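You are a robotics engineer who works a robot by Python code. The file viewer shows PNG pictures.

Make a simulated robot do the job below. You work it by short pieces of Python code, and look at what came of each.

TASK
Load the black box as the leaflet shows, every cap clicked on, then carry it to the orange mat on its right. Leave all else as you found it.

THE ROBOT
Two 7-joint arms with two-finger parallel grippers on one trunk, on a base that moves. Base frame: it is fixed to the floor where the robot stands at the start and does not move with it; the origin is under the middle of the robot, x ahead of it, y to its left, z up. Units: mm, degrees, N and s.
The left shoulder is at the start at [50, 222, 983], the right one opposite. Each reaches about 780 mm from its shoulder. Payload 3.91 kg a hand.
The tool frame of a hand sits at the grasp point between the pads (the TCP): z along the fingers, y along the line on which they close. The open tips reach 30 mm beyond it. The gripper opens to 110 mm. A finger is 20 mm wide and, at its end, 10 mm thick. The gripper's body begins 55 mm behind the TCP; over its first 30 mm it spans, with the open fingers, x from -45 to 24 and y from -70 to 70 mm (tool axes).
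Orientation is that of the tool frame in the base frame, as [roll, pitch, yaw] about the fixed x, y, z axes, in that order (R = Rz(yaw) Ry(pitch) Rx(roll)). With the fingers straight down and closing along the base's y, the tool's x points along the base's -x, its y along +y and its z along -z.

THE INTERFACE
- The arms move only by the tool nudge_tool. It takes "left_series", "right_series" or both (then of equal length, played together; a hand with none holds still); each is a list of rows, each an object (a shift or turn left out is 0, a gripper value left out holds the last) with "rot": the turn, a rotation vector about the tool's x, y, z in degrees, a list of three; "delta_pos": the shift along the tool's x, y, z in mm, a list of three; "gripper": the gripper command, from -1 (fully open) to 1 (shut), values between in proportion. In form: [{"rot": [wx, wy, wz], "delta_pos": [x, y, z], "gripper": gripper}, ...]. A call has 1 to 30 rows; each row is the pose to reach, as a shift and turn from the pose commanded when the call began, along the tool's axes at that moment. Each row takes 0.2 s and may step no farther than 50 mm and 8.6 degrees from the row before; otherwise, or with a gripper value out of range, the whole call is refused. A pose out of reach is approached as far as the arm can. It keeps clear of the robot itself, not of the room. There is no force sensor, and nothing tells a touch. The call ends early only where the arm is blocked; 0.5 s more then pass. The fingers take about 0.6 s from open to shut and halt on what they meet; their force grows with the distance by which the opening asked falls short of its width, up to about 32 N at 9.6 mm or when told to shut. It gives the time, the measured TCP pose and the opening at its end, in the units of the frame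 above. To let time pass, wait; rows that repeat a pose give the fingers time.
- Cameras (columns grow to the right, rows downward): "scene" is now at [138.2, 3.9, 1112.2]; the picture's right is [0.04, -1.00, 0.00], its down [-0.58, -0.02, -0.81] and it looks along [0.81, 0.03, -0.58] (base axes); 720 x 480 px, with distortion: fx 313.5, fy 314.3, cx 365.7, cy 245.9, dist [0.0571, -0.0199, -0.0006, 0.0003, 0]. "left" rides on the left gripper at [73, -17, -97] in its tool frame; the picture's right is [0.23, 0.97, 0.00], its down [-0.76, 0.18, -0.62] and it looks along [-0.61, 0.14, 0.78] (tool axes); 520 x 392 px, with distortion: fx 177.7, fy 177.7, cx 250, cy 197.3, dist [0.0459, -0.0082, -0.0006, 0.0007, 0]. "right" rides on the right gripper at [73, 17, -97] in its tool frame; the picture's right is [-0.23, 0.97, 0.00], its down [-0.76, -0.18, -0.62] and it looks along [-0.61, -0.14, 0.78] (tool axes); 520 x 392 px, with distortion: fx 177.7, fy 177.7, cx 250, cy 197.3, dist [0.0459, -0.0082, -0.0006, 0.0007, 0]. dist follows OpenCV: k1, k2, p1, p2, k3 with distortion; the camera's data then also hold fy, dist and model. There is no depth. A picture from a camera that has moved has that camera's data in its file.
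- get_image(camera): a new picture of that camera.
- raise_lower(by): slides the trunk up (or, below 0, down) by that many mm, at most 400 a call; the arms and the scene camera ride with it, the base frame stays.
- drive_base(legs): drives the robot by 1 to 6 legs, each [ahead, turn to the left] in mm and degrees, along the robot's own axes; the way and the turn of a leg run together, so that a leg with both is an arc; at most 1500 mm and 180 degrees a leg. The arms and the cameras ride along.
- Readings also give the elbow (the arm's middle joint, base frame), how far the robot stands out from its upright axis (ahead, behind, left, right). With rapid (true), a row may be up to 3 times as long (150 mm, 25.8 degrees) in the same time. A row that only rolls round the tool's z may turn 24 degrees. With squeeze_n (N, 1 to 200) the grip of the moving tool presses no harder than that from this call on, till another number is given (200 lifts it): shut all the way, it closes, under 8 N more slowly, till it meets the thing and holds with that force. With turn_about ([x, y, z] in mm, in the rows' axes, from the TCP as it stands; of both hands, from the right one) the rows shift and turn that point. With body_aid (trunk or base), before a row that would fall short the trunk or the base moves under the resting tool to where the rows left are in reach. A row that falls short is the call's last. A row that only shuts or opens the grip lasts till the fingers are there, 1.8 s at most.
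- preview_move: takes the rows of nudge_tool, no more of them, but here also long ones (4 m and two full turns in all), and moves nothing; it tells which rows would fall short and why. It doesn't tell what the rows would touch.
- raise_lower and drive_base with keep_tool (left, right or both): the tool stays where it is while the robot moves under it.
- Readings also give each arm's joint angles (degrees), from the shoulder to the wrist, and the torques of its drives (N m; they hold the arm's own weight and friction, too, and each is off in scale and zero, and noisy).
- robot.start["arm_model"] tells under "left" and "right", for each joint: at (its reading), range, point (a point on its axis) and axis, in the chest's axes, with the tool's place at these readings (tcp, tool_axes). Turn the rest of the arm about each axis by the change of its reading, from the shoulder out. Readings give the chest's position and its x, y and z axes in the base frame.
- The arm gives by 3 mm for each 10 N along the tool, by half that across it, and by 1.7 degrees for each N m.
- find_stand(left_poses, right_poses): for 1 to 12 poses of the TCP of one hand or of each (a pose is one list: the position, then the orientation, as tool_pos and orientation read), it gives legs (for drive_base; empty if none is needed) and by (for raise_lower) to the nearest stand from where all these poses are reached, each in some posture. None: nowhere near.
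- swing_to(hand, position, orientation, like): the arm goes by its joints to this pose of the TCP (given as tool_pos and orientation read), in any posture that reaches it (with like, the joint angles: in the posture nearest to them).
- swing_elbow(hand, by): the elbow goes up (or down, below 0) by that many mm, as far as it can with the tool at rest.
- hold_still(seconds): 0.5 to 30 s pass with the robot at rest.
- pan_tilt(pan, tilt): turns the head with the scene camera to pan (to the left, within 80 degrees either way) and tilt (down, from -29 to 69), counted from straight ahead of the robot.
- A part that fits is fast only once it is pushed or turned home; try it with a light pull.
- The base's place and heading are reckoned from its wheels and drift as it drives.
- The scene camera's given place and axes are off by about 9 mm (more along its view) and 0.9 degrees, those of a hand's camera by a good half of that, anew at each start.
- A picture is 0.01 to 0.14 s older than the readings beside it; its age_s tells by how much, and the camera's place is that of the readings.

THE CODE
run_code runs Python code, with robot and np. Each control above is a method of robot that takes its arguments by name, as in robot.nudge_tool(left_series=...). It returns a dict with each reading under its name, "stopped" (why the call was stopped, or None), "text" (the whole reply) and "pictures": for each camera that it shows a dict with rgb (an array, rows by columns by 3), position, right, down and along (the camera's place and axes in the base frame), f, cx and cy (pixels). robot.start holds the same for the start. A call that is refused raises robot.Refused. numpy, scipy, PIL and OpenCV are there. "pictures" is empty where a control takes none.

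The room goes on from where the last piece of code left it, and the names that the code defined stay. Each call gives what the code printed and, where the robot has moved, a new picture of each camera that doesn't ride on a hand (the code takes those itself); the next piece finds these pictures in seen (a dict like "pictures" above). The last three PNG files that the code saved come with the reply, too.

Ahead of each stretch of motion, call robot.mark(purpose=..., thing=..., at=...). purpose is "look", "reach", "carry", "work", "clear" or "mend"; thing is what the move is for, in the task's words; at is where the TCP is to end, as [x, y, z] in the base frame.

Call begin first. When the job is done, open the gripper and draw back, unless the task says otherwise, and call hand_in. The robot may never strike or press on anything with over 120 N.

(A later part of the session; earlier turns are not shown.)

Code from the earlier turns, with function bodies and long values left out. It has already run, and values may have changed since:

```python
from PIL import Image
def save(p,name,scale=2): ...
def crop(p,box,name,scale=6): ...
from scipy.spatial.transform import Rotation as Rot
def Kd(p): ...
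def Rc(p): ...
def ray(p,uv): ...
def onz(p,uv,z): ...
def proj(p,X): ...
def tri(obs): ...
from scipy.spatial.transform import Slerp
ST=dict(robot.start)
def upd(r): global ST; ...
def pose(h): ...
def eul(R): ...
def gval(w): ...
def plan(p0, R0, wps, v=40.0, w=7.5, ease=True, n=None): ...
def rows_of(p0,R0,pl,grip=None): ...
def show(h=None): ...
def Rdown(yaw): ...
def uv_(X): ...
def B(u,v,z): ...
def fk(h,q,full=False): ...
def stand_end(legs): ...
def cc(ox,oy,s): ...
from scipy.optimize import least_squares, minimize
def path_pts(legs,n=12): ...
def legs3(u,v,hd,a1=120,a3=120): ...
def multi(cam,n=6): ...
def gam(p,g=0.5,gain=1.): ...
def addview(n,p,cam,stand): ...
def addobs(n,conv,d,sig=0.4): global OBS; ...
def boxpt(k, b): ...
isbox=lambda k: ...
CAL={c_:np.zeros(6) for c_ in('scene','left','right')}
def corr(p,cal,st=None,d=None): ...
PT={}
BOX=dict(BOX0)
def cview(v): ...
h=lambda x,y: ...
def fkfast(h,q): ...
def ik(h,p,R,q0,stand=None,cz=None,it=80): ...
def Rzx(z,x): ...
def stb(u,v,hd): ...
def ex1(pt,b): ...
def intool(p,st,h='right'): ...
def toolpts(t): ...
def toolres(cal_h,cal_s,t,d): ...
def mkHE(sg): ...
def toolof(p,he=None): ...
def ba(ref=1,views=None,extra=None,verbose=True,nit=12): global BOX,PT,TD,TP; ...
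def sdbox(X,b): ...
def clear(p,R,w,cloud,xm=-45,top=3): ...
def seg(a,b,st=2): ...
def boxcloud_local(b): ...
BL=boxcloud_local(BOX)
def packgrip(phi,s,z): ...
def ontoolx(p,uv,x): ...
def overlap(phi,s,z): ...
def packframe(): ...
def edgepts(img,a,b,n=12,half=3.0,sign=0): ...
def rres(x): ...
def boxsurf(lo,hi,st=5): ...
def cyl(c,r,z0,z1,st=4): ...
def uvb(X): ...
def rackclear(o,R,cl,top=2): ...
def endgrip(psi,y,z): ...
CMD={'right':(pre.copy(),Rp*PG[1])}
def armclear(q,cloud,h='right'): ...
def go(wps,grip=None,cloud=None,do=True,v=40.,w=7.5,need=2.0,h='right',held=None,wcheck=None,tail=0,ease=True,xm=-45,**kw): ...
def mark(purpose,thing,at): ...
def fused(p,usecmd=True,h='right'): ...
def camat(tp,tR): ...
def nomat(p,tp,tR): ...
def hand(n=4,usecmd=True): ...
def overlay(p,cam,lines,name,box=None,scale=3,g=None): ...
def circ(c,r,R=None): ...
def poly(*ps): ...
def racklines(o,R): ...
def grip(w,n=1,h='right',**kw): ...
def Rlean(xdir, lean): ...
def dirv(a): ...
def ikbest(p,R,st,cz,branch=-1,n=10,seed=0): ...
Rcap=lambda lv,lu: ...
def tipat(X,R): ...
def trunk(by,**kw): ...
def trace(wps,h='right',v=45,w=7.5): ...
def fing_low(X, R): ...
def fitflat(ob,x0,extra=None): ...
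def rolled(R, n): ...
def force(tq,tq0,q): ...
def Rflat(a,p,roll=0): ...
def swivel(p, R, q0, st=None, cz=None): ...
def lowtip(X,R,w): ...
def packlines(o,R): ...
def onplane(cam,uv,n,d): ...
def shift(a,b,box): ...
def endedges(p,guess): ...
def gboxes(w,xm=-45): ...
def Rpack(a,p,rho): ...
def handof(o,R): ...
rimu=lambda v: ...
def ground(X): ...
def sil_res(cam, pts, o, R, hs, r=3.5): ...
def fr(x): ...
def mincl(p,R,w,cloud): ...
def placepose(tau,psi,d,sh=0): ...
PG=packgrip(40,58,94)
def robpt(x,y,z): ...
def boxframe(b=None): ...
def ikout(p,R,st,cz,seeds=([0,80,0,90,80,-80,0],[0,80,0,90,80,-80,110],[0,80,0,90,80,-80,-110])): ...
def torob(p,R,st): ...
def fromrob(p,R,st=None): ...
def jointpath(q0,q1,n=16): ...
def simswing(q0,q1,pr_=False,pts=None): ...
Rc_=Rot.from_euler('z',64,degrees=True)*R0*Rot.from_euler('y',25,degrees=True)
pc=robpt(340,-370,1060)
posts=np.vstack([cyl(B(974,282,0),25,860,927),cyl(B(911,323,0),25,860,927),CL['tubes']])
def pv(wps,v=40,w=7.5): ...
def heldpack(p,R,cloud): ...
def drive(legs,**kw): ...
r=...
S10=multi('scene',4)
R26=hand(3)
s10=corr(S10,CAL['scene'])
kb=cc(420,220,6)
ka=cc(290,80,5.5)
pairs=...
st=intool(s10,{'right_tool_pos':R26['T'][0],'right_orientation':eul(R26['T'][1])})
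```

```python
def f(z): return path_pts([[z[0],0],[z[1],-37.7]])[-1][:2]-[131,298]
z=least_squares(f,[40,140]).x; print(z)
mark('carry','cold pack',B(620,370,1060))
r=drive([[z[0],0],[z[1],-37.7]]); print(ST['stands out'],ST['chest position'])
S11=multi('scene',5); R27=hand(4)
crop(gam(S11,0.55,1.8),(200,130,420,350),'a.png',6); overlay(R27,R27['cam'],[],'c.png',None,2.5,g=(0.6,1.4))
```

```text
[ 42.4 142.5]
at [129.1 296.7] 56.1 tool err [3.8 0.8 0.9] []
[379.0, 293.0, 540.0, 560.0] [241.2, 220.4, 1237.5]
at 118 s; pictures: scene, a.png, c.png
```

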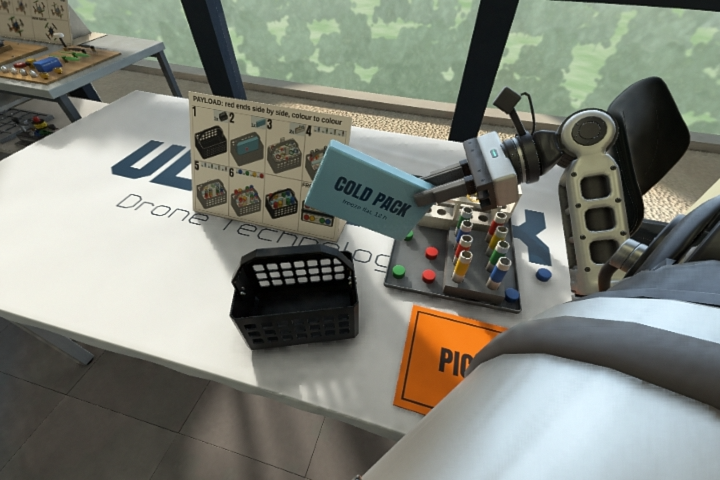

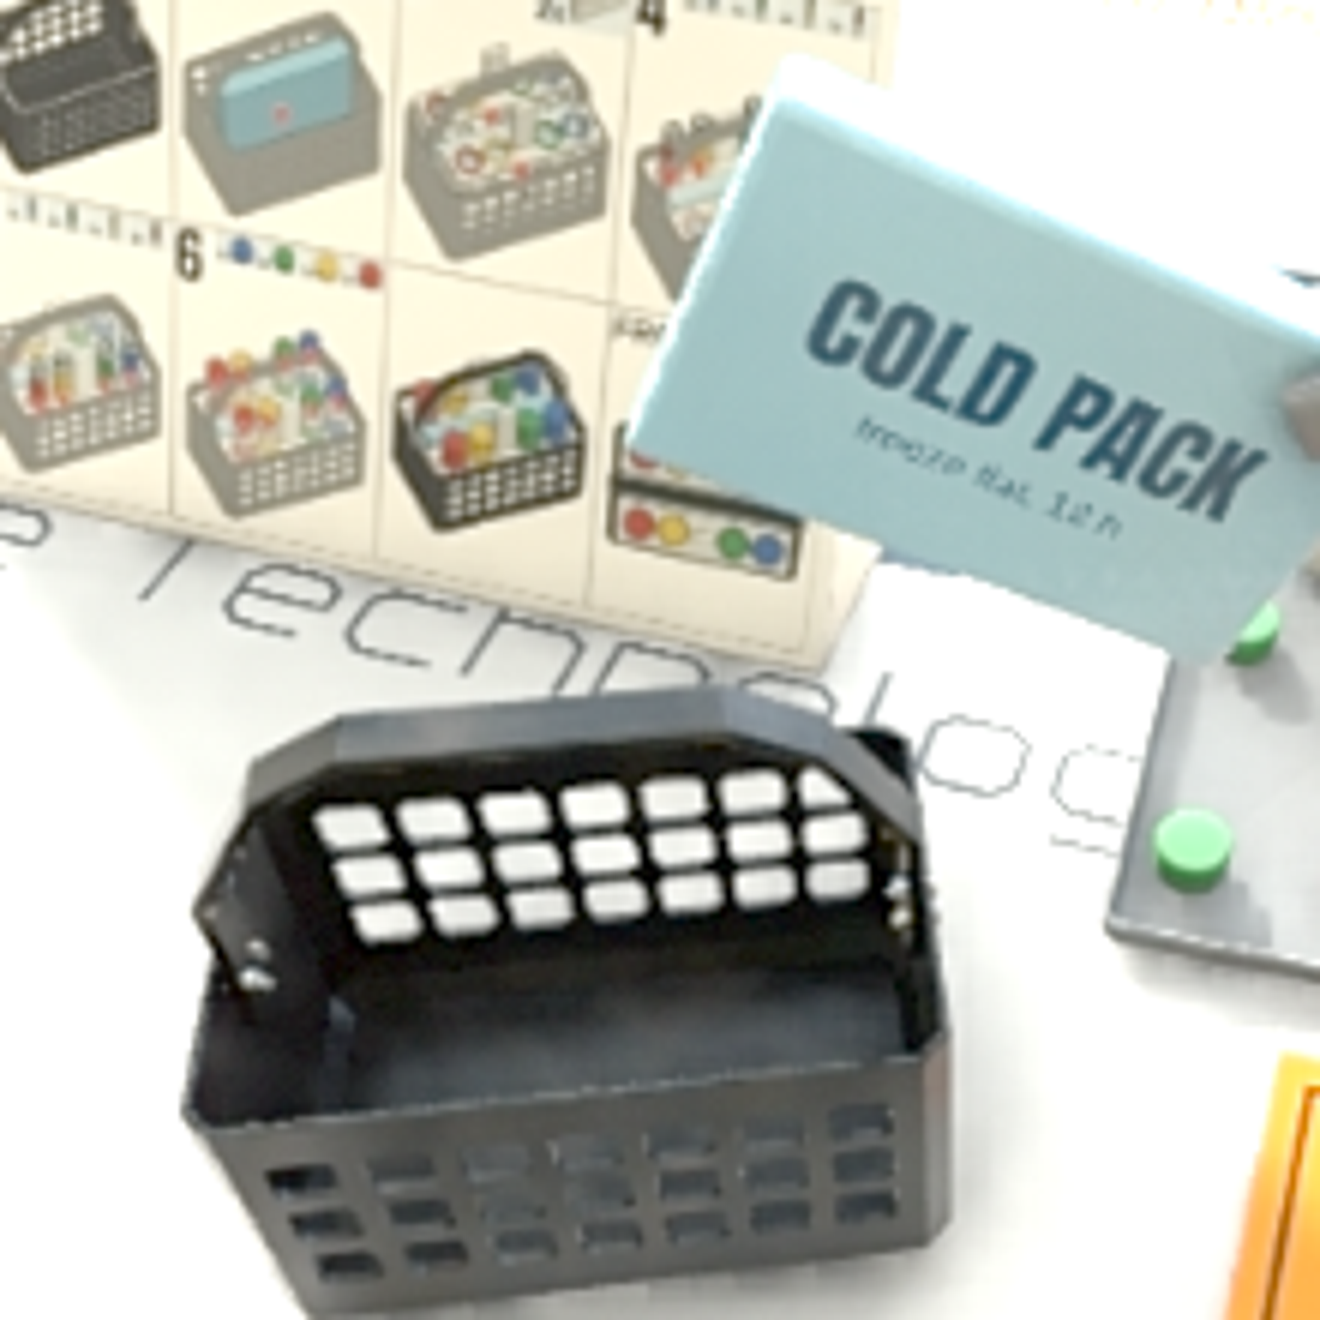

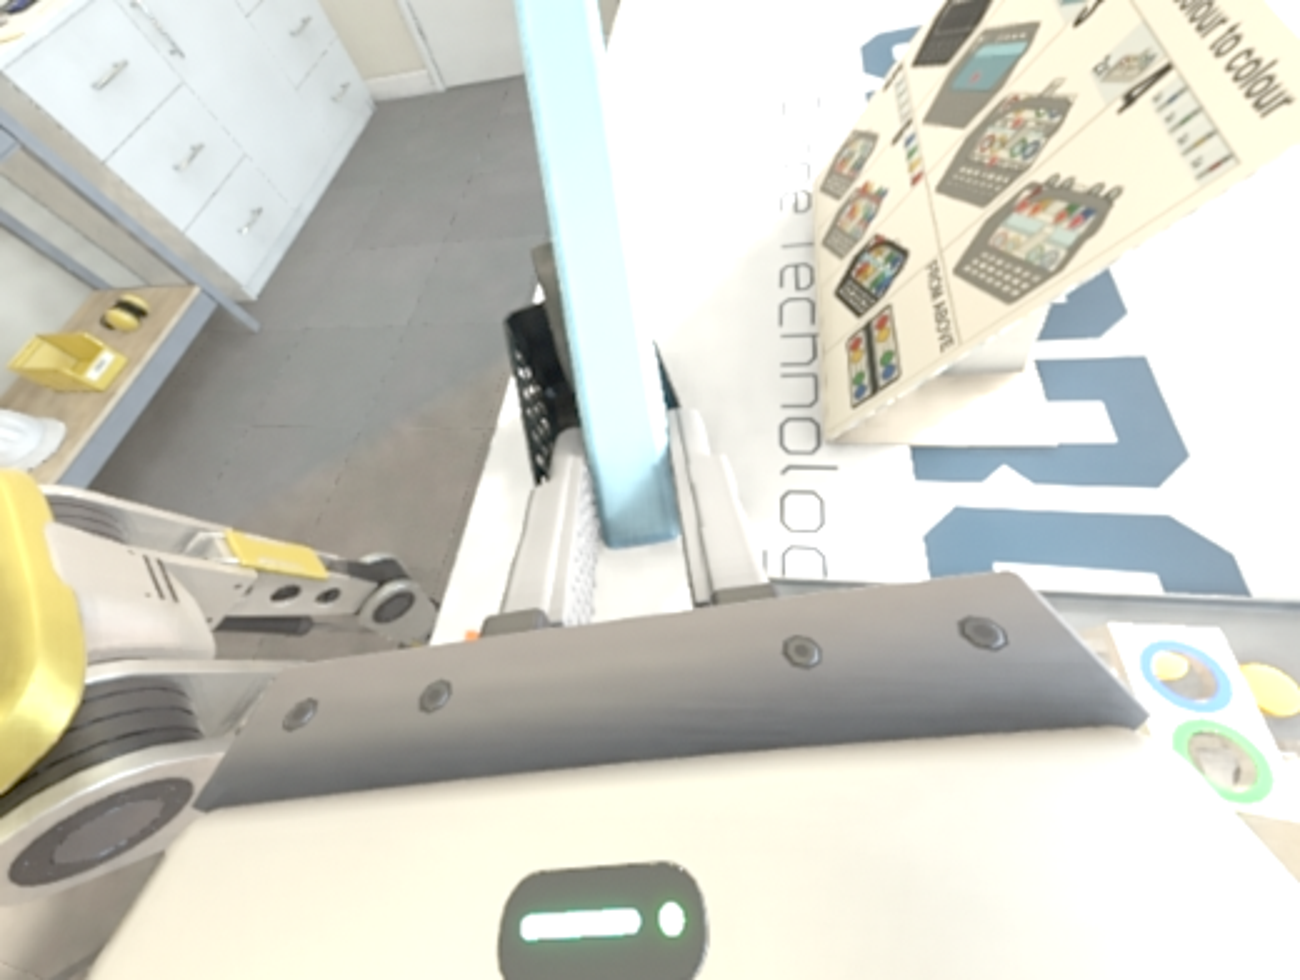

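```python
def measured(p):
    st=p['ST']; X,A,_,_=fkfast('right',st['right_joint angles']); Ca=np.array(st['chest axes']).T
    ps=[toolof(p),(np.array(st['right_tool_pos']),Rot.from_euler('xyz',st['right_orientation'],degrees=True)),(Ca@X+st['chest position'],Rot.from_matrix(Ca@A))]
    return ps
ms=measured(R27); print([m[0]-CMD['right'][0] for m in ms],[np.degrees((m[1]*CMD['right'][1].inv()).as_rotvec()).round(2).tolist() for m in ms])
CMD['right']=(np.mean([m[0] for m in ms],0)*[1,1,0.5]+CMD['right'][0]*[0,0,.5],Rot.from_euler('z',np.mean([np.degrees((m[1]*CMD['right'][1].inv()).as_rotvec())[2] for m in ms]),degrees=True)*CMD['right'][1])
s11=corr(S11,CAL['scene']); k=cc(200,130,6)
Db=dict(b_nLe=(183,1108),b_nLn=(207,1128),b_nRn=(922,1057),b_nRe=(948,1035),b_fRe=(908,738),b_fRf=(888,727),h1Lf=(340,716),h1Ln=(335,760),h1Rf=(722,686),h1Rn=(728,730),h2Lf=(250,765),h2Ln=(245,812),h2Rf=(820,712),h2Rn=(830,758),h3Ln=(195,915),h3Rn=(920,850),g_nRn=(925,1248),g_nRe=(950,1225),g_nLn=(315,1322))
def fb(x):
    b=dict(BOX,x=x[0],y=x[1],yaw=x[2],z=x[3]); return np.r_[np.ravel([proj(s11,boxpt(n,b))[0]-k(*q) for n,q in Db.items()]),(x[3]-750.5)/1.0]
s=least_squares(fb,[715,320,1,750],loss='soft_l1'); print(s.x,s.fun); BX=dict(BOX,x=s.x[0],y=s.x[1],yaw=s.x[2],z=s.x[3])
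ob0,Rb0=boxframe(BX); print(uv_(ob0))
def packpose(tau,psi,d,z,sh=0):
    o,Rp=placepose(tau,psi,d,sh); o=o+[0,0,z]; return ob0+Rb0.apply(o+Rp.apply(PG[0])),Rb0*Rp*PG[1]
PKD=boxsurf((-12,-89,0),(12,89,112),3)
def inbox(tau,psi,d,z,sh=0):
    o,Rp=placepose(tau,psi,d,sh); o=o+[0,0,z]; X=np.vstack(list(BL.values()))
    return np.round(mincl(o+Rp.apply(PG[0]),Rp*PG[1],24,BL),1).tolist(),[round(float(sdbox(Rp.inv().apply(v-o),np.array([(-12,12),(-89,89),(0,112.)])).min()),1) for v in BL.values()]
for a in[(0,0,36,135),(0,0,36,100),(0,0,36,60),(0,2,33,45),(1,5,27,35),(2,8,20,25),(4,11,10,12),(6,13,1,0),(6,13,0,0)]: print(a,inbox(*a))
trace([packpose(0,0,36,140),packpose(0,0,36,45),packpose(6,13,1,0)],v=40)
```

```text
[array([4.1, 1.5, 1.3]), array([3.8, 0.8, 0.9]), array([5.3, 1. , 1.4])] [[0.05, 0.11, 0.21], [0.1, -0.01, 0.09], [0.07, -0.01, 0.26]]
[707.7 319.    2.  750.4] [-0.1  0.8 -0.1  1.   0.4  0.2 -0.1 -0.3  0.2  0.2 -0.5 -0.4  0.4  0.1  0.2  0.3  0.2  0.1 -0.5 -0.1  0.7 -0.7  0.2 -1.   0.3  0.4 -0.7 -0.2 -0.1
 -0.6 -0.3 -0.8  0.3  0.4 -0.5  0.3 -0.3  0.1 -0.1]
[518.8 577.5 750.4]
Traceback (most recent call last):
  File "code78", line 20, in <module>
    for a in[(0,0,36,135),(0,0,36,100),(0,0,36,60),(0,2,33,45),(1,5,27,35),(2,8,20,25),(4,11,10,12),(6,13,1,0),(6,13,0,0)]: print(a,inbox(*a))
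                                                                                                                                    ~~~~~^^^^
  File "code78", line 19, in inbox
    return np.round(mincl(o+Rp.apply(PG[0]),Rp*PG[1],24,BL),1).tolist(),[round(float(sdbox(Rp.inv().apply(v-o),np.array([(-12,12),(-89,89),(0,112.)])).min()),1) for v in BL.values()]
                    ~~~~~^^^^^^^^^^^^^^^^^^^^^^^^^^^^^^^^^^
  File "code63", line 8, in mincl
    o.append(min(float(sdbox(Xl,b).min()) for b in gboxes(w).values()))
             ~~~^^^^^^^^^^^^^^^^^^^^^^^^^^^^^^^^^^^^^^^^^^^^^^^^^^^^^^
  File "code63", line 8, in <genexpr>
    o.append(min(float(sdbox(Xl,b).min()) for b in gboxes(w).values()))
                       ~~~~~~~~~~~~~~~^^
ValueError: zero-size array to reduction operation minimum which has no identity
at 118 s; pictures: none, as the robot has not moved
```

```python
def mincl(p,R,w,cloud):
    o=[]
    for n,X in cloud.items():
        Xl=R.inv().apply(X-p); o.append(min(float(sdbox(Xl,b).min()) for b in gboxes(w).values()))
    return o
for a in[(0,0,36,135),(0,0,36,100),(0,0,36,60),(0,0,35,45),(0,2,33,45),(1,5,26,35),(2,8,19,25),(4,11,9,12),(6,13,1,0),(6,13,0,0),(6,13,-1,0)]: print(a,inbox(*a))
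trace([packpose(0,0,36,140),packpose(0,0,36,45),packpose(6,13,1,0)],v=40)
```

```text
(0, 0, 36, 135) ([24.1, 104.8], [16.0, 22.0])
(0, 0, 36, 100) ([6.0, 69.8], [16.0, 13.9])
(0, 0, 36, 60) ([2.0, 30.0], [16.0, 13.9])
(0, 0, 35, 45) ([1.0, 15.5], [15.1, 14.9])
(0, 2, 33, 45) ([1.7, 15.4], [10.2, 13.8])
(1, 5, 26, 35) ([1.5, 8.1], [7.8, 14.5])
(2, 8, 19, 25) ([1.7, 8.0], [12.0, 14.1])
(4, 11, 9, 12) ([2.3, 4.3], [9.8, 13.3])
(6, 13, 1, 0) ([3.2, 2.4], [9.1, 12.4])
(6, 13, 0, 0) ([2.3, 3.4], [8.9, 12.3])
(6, 13, -1, 0) ([1.4, 4.3], [8.6, 12.4])
0.11 [-13.  33.  43. 117.  96. -89. 128.] 0.0 26 [463.  83. 999.]
0.34 [-15.  38.  35. 122.  92. -83. 133.] 0.0 22 [ 478.   71. 1014.]
0.56 [-13.  43.  25. 125.  87. -79. 139.] 0.0 19 [ 500.   73. 1028.]
0.79 [ -6.  47.  12. 127.  80. -78. 147.] 0.0 17 [ 524.   89. 1038.]
1.02 [  4.  47.  -1. 127.  73. -81. 153.] 0.0 17 [ 540.  121. 1035.]
1.42 [ -1.  43.  -2. 124.  69. -79. 148.] 0.0 20 [ 518.  117. 1018.]
1.81 [ -4.  38.  -2. 120.  65. -77. 142.] 0.0 24 [ 497.  114. 1003.]
2.26 [ -7.  33.  -1. 118.  58. -74. 139.] 0.0 26 [469. 115. 987.]
2.75 [-11.  25.   1. 118.  47. -72. 139.] 0.0 26 [428. 120. 968.]
3.0 [-12.  18.   3. 118.  41. -72. 136.] 0.0 26 [397. 130. 957.]
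at 118 s; pictures: none, as the robot has not moved
```

```python
def boxcloud(b):
    o,R=boxframe(b); return {k:R.apply(v)+o for k,v in boxcloud_local(b).items()}
BC=boxcloud(BX); ph,Rh=packpose(0,0,37,135); p0,R0=CMD['right']
Rm_=Slerp([0,1],Rot.concatenate([R0,Rh]))(0.35)
mark('carry','cold pack',packpose(6,13,0.5,0)[0])
r=go([(ph+[0,0,55]+Rb0.apply([-10,-60,0]),Rm_),(ph+[0,0,15],Rh),(ph,Rh,15)],cloud=BC,held=heldpack,need=10,v=35,w=6)
def boxlines(b):
    o,R=boxframe(b); W,L_,ch,H=b['Wh'],b['Lh'],b['ch'],b['H']; oc=[(W,L_-ch),(W-ch,L_),(-W+ch,L_),(-W,L_-ch),(-W,-L_+ch),(-W+ch,-L_),(W-ch,-L_),(W,-L_+ch),(W,L_-ch)]
    prof=[(-b['a3'],H),(-b['a3'],b['h3']),(-b['a2'],b['h2']),(-b['a1'],b['h1']),(b['a1'],b['h1']),(b['a2'],b['h2']),(b['a3'],b['h3']),(b['a3'],H)]
    Ls=[poly((*oc[i],H),(*oc[i+1],H)) for i in range(8)]+[poly((s*b['hw'],*prof[i]),(s*b['hw'],*prof[i+1])) for s in(1,-1) for i in range(7)]+[poly((-b['hw'],*p),(b['hw'],*p)) for p in prof]
    return [R.apply(l)+o for l in Ls]
if r:
    R28=hand(5); overlay(R28,R28['cam'],boxlines(BX),'a.png',(130,0,400,270),5,g=(0.55,1.6)); print([m[0]-CMD['right'][0] for m in measured(R28)])
```

```text
clear (10.9, 'pack', 'any', 1.35) arm 188 jm 10
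err [-0.8  0.   0.7] 0.5 w 23.5 q [  3.4  31.5   6.9 127.6  66.1 -95.  147.8] cz 1235.5
[array([0.6, 0.3, 1.3]), array([-0.8,  0. ,  0.7]), array([ 0.1, -0.2, -0.2])]
at 120 s; pictures: scene, a.png
```

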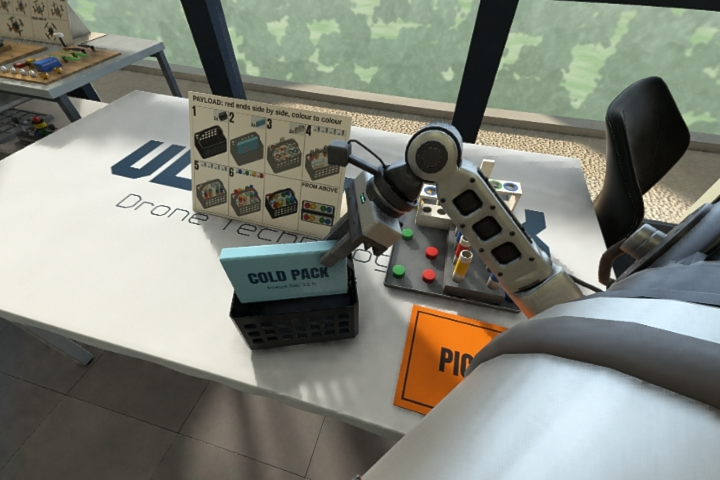

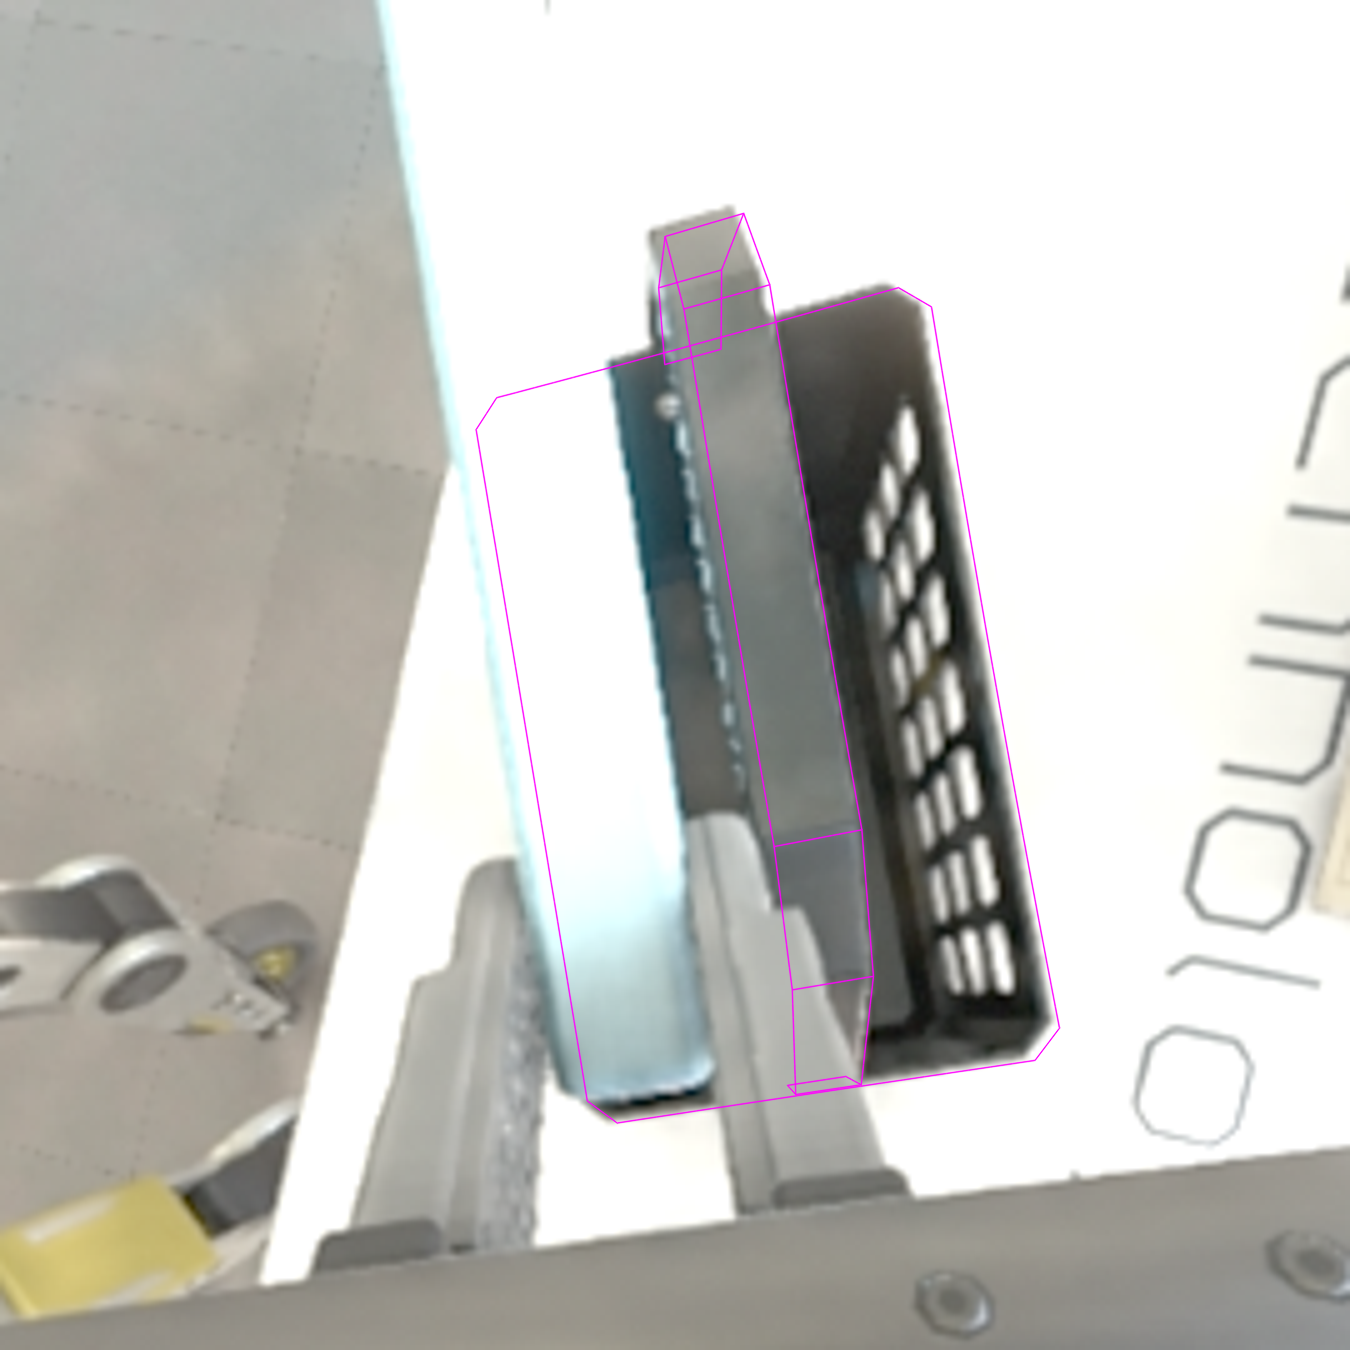

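```python
import inspect
R29=hand(6)
S29=multi('scene',6)
overlay(R29,R29['cam'],boxlines(BX),'a.png',box=(130,0,400,270),scale=4,g=(0.6,) if False else None)
Image.fromarray(R29['rgb']).resize((1040,784),Image.BICUBIC).save('b.png')
Image.fromarray(S29['rgb']).resize((1440,960),Image.BICUBIC).save('c.png')
```

```text
at 120 s; pictures: a.png, b.png, c.png
```

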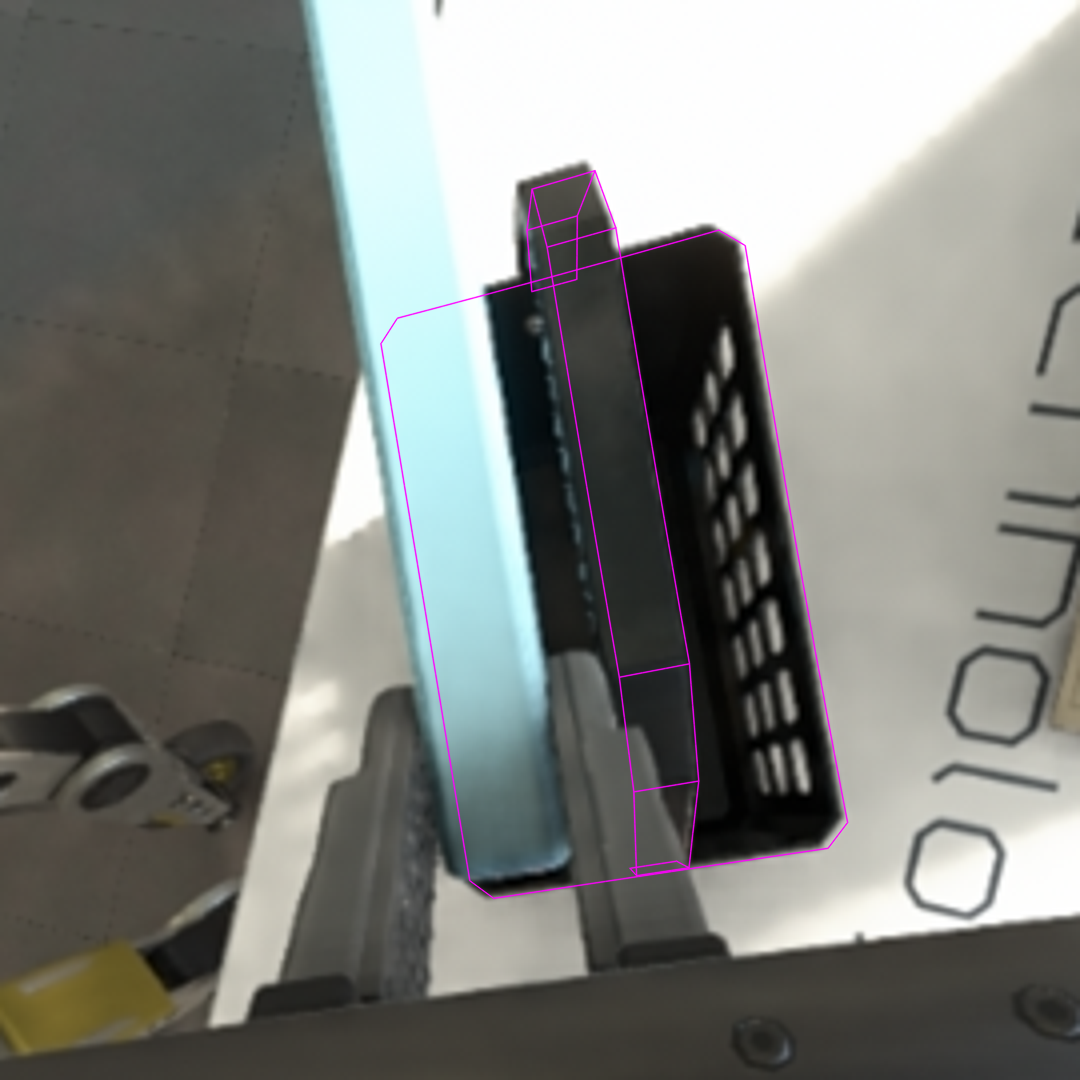

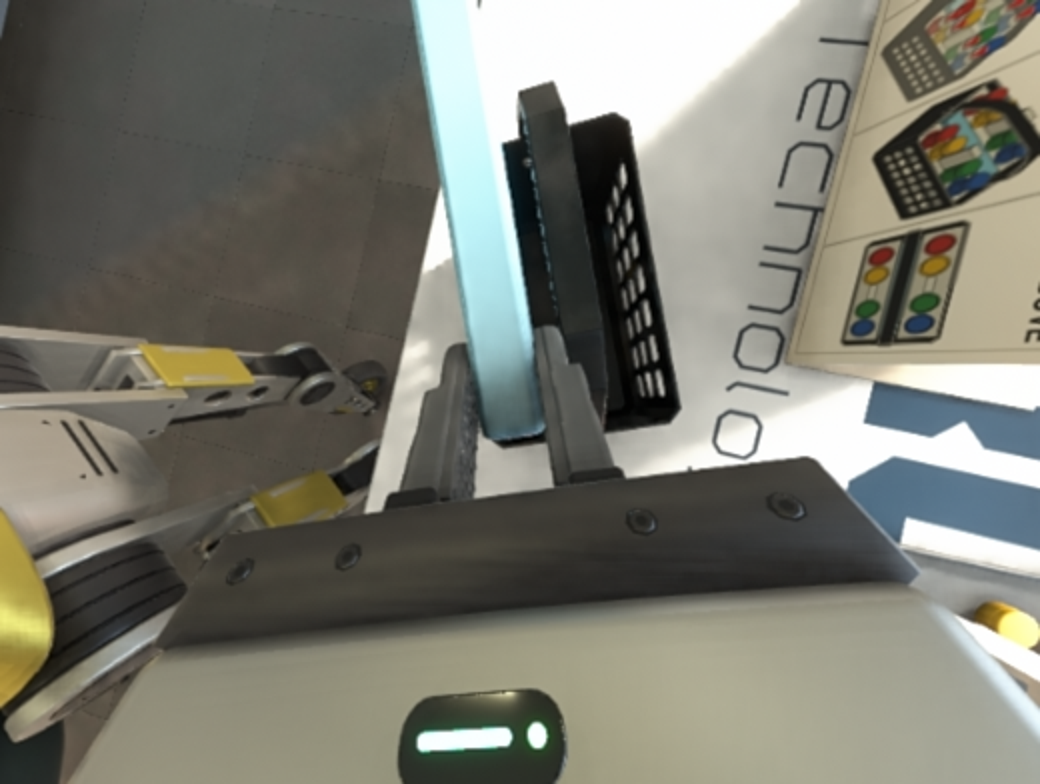

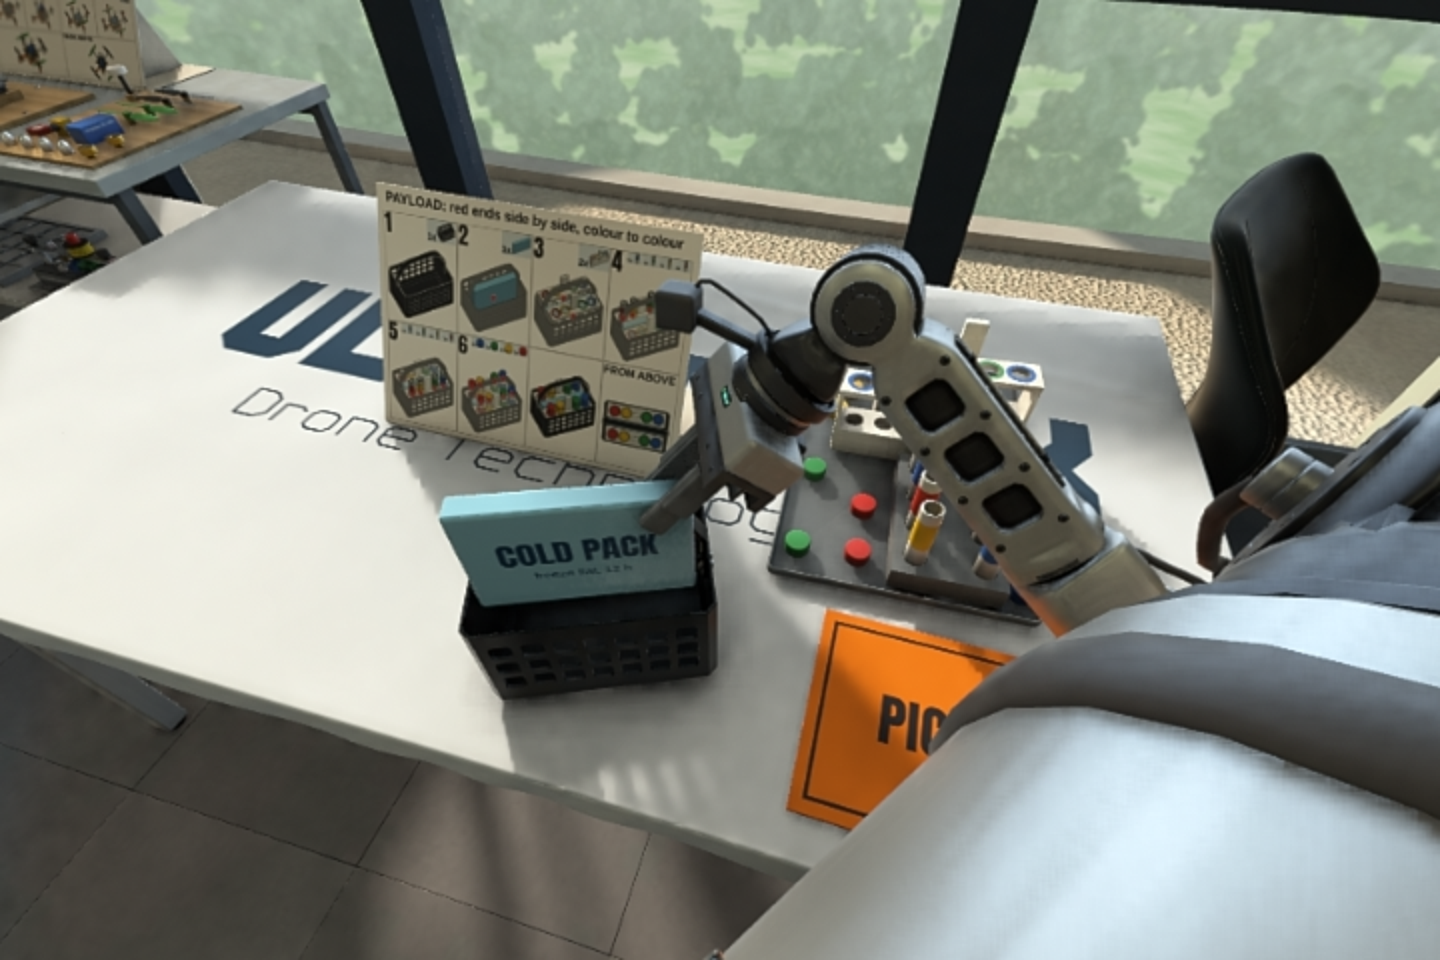

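```python
from scipy.optimize import least_squares
def segfit(p,cam,segs,o,R,g=0.5,half=4.0,n=8):
    img=gam(p,g).astype(float).mean(2); out=[]
    for a_,b_,sg in segs:
        qa,qb=proj(cam,R.apply([a_,b_])+o)
        out.append(edgepts(img,qa,qb,n=n,half=half,sign=sg))
    return out
def segres(cam,segs,E,o,R):
    r=[]
    for (a_,b_,sg),e in zip(segs,E):
        A_,B_=R.apply([a_,b_])+o; nrm=np.cross(A_-cam['position'],B_-cam['position']); nrm/=np.linalg.norm(nrm)
        dist=np.linalg.norm((A_+B_)/2-cam['position'])
        r.append([ (lambda v:(v/np.linalg.norm(v))@nrm*dist)(ray(cam,q)[1]) for q in e])
    return np.array(r)
b_=BX; W_,L_,H_,hw_=b_['Wh'],b_['Lh'],b_['H'],b_['hw']
segs=[((W_,-90,H_),(W_,0,H_),0),((W_,0,H_),(W_,90,H_),0),((20,L_,H_),(52,L_,H_),0),((15,-L_,H_),(52,-L_,H_),0),((-52,-L_,H_),(-30,-L_,H_),0),
      ((hw_,-45,b_['h1']),(hw_,20,b_['h1']),0),((hw_,55,b_['h1']-2),(hw_,75,b_['h2']+1.5),0),((-hw_,55,b_['h1']-2),(-hw_,75,b_['h2']+1.5),0),((-6,b_['a2'],b_['h2']),(6,b_['a2'],b_['h2']),0),((-hw_,-30,b_['h1']),(-hw_,35,b_['h1']),0)]
o_,R_=boxframe(BX); E=segfit(R29,R29['cam'],segs,o_,R_)
print(np.round(segres(R29['cam'],segs,E,o_,R_),1))
def ff(x): return segres(R29['cam'],segs[:9],E[:9],o_+[x[0],x[1],x[3]],Rot.from_euler('z',BX['yaw']+x[2],degrees=True)).ravel()
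sol=least_squares(lambda x:np.r_[ff(x),x[3]*0.7],np.zeros(4),loss='soft_l1',f_scale=0.5); print(sol.x); print(np.round(ff(sol.x).reshape(9,-1).mean(1),2))
BX2=dict(BX); BX2['x']+=sol.x[0];BX2['y']+=sol.x[1];BX2['yaw']+=sol.x[2];BX2['z']+=sol.x[3]
def packlines(p,R):
    # held pack in the base frame
    c=[(x,y,z) for x in(-12,12) for y in(-89,89) for z in(0,112)]; Ls=[]
    for i in range(8):
        for j in range(i+1,8):
            if sum(c[i][k]!=c[j][k] for k in range(3))==1: Ls.append((p+R.apply(PG[1].inv().apply(poly(c[i],c[j])-PG[0])),(0,160,0)))
    return Ls
overlay(R29,R29['cam'],boxlines(BX2)+packlines(*R29['T']),'a.png',box=(130,0,400,270),scale=4,g=(0.6,))
print(R29['T'][0]-CMD['right'][0],[m[0]-CMD['right'][0] for m in measured(R29)])
```

```text
[[-1.6 -1.4 -1.7 -1.4 -1.6 -1.3 -1.7 -1.4]
 [-1.5 -1.9 -1.6 -1.9 -1.6 -2.  -1.7 -1.7]
 [ 1.4 -2.  -2.  -1.9 -2.  -2.  -2.2 -2.2]
 [-1.2 -1.  -0.8 -0.8 -1.2 -1.1 -1.1 -0.9]
 [-5.3 -5.3 -5.3 -5.  -5.3 -5.1 -0.7 -0.6]
 [ 0.  -0.   0.2  0.1  0.   0.1  0.2 -0.1]
 [-0.8 -0.7 -0.8 -0.8 -0.9 -0.9 -0.9 -0.8]
 [-3.  -2.9 -2.8 -2.8 -2.8 -2.9 -3.1 -3.3]
 [-2.  -2.  -2.  -2.  -2.1 -2.  -2.  -2. ]
 [-3.4 -2.3 -3.2 -3.2 -3.2 -3.1 -3.1 -3.2]]
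[-2.   1.5  0.1  1.2]
[-0.1 -0.3  0.4  0.4 -2.7  1.7  0.4 -1.3 -0.1]
[-0.   0.1  0.5] [array([0.6, 0.3, 1.3]), array([-0.8,  0. ,  0.7]), array([ 0.1, -0.2, -0.2])]
at 120 s; pictures: a.png
```

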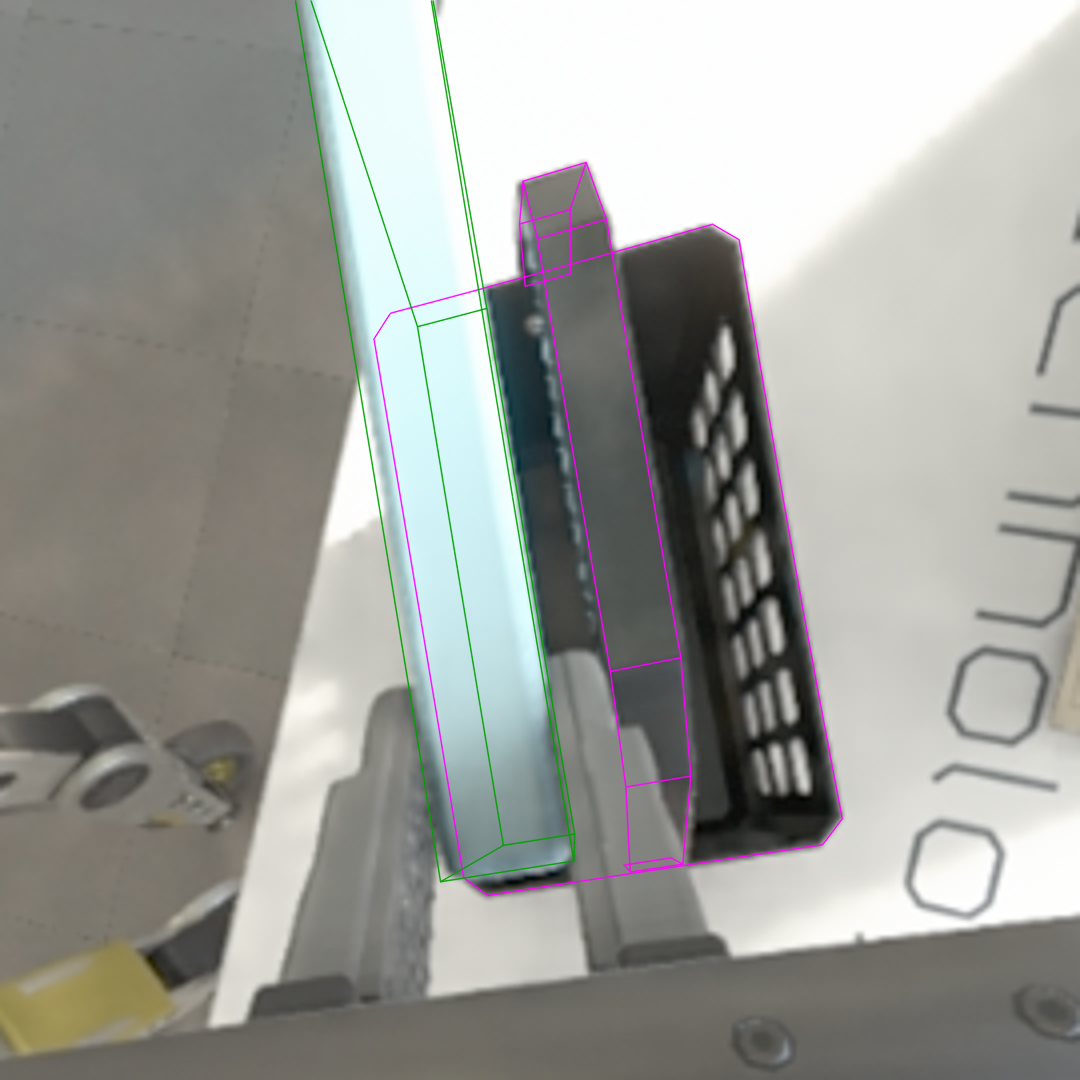

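```python
BX=dict(BX2); BX['hw']=9.3; BX['z']=750.9; ob0,Rb0=boxframe(BX); BC=boxcloud(BX); BL=boxcloud_local(BX); print(list(BL.keys()))
for a_ in [(0,0,37,135),(0,0,37,100),(0,0,37,60),(0,2,35,45),(1,5,28,35),(2,8,21,25),(4,11,10,12),(6,13,0.5,0),(6,13,1.5,0),(6,14,0.5,0),(7,13,0.5,0),(5,13,2,0)]:
    print(a_,inbox(*a_))
```

```text
['handle', 'rim']
(0, 0, 37, 135) ([24.0, 104.7], [15.7, 21.4])
(0, 0, 37, 100) ([5.7, 69.7], [15.7, 12.9])
(0, 0, 37, 60) ([1.7, 29.8], [15.7, 12.9])
(0, 2, 35, 45) ([2.5, 14.9], [10.9, 11.8])
(1, 5, 28, 35) ([2.3, 6.5], [7.8, 12.8])
(2, 8, 21, 25) ([2.5, 6.0], [12.1, 13.4])
(4, 11, 10, 12) ([2.0, 3.3], [9.7, 13.3])
(6, 13, 0.5, 0) ([1.6, 2.9], [9.0, 12.3])
(6, 13, 1.5, 0) ([2.5, 2.0], [9.2, 12.3])
(6, 14, 0.5, 0) ([3.3, 1.6], [8.6, 12.3])
(7, 13, 0.5, 0) ([3.8, 1.0], [8.9, 11.9])
(5, 13, 2, 0) ([0.8, 3.5], [9.3, 12.8])
at 120 s; pictures: none, as the robot has not moved
```

```python
for a_ in [(0,0,38.5,60),(0,2,36.5,45),(1,5,29,35),(2,8,22,25),(4,11,10.5,12),(6,13,1,0)]: print(a_,inbox(*a_))
tq_free=np.array(ST['right_joint torques']) if 'right_joint torques' in ST else None
print([k for k in ST.keys()])
mark('carry','cold pack',packpose(6,13,1,0)[0])
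r=go([packpose(0,0,38.5,100),packpose(0,0,38.5,60),(*packpose(0,2,36.5,45),12)],cloud=BC,held=heldpack,v=22,need=1.5)
R30=hand(4); overlay(R30,R30['cam'],boxlines(BX)+packlines(*R30['T']),'a.png',box=(110,0,430,300),scale=3.5,g=(0.6,))
```

```text
(0, 0, 38.5, 60) ([3.2, 29.7], [17.2, 11.4])
(0, 2, 36.5, 45) ([4.0, 14.7], [12.4, 10.3])
(1, 5, 29, 35) ([3.3, 5.8], [8.0, 11.8])
(2, 8, 22, 25) ([3.5, 5.0], [12.2, 12.4])
(4, 11, 10.5, 12) ([2.5, 2.9], [9.8, 13.3])
(6, 13, 1, 0) ([2.0, 2.4], [9.1, 12.4])
['stopped', 'text', 'time', 'left_tool_pos', 'left_orientation', 'left_width', 'left_joint angles', 'left_joint torques', 'left_elbow', 'right_tool_pos', 'right_orientation', 'right_width', 'right_joint angles', 'right_joint torques', 'right_elbow', 'trunk travel left (down, up)', 'robot x, y, heading', 'stands out', 'chest position', 'chest axes', 'head pan, tilt', 'pictures', 'arm_model', "right joints allow a turn about the tool's z of", 'stopped in leg 3', 'cut short']
clear (3.4, 'fin+', 'handle', 1.67) arm 118 jm 18
err [ 0.4 -0.8  0.8] 0.1 w 23.5 q [ -6.7  26.9   3.7 120.5  57.4 -82.9 137.1] cz 1235.5
at 122 s; pictures: scene, a.png
```

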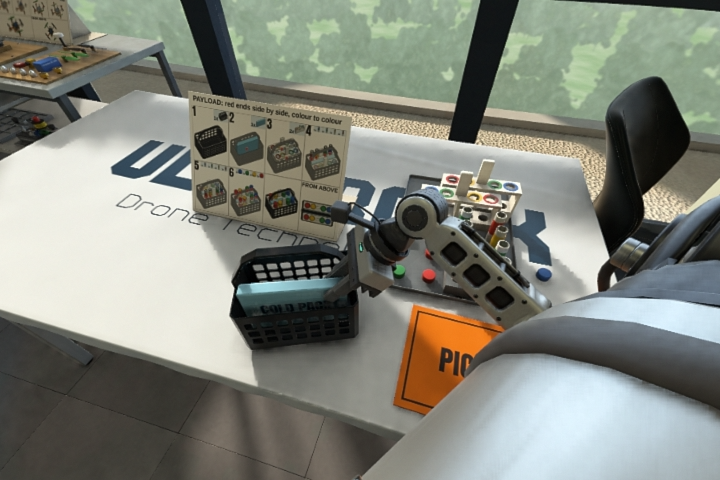

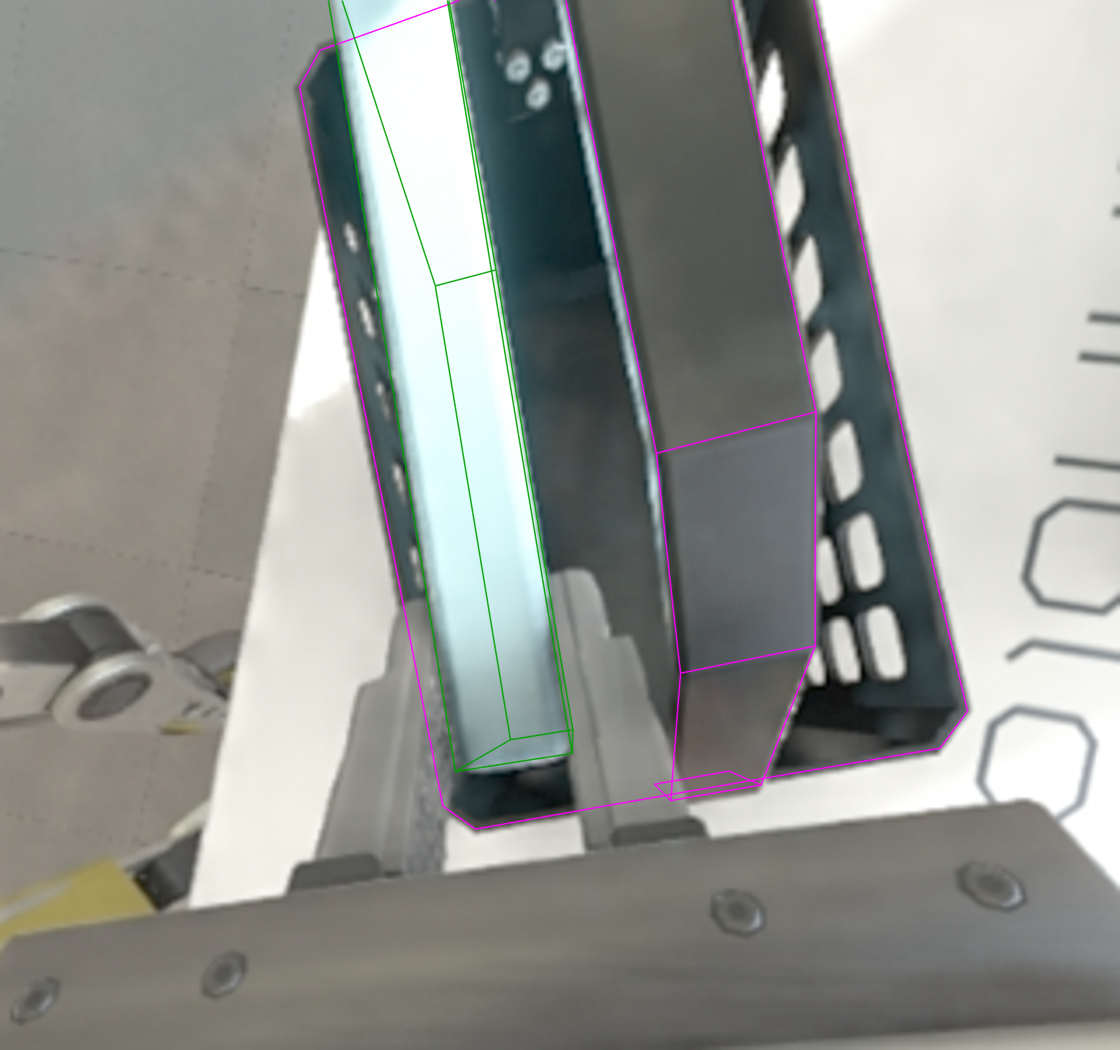

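```python
tq0=np.array(ST['right_joint torques'])
r=go([packpose(1,5,29,35),packpose(2,8,22,25),packpose(4,11,10.5,12),packpose(6,13,1,0.5)],cloud=BC,held=heldpack,v=7,w=2.5,need=1.2)
print(force(ST['right_joint torques'],tq0,ST['right_joint angles']))
R31=hand(4); overlay(R31,R31['cam'],boxlines(BX)+packlines(*R31['T']),'a.png',box=(110,0,430,300),scale=3.5,g=(0.6,))
print([m[0]-CMD['right'][0] for m in measured(R31)])
```

```text
clear (2.3, 'fin+', 'handle', 4.0) arm 92 jm 24
err [-0.7  0.8 -0.3] 0.4 w 23.5 q [-12.6  20.2   1.7 119.   42.  -70.5 138.4] cz 1235.5
[ 2.8 -1.8  0.2]
[array([-0.4, -0.7,  0.9]), array([-0.7,  0.8, -0.3]), array([-0.8,  0.1, -0.2])]
at 123 s; pictures: scene, a.png
```

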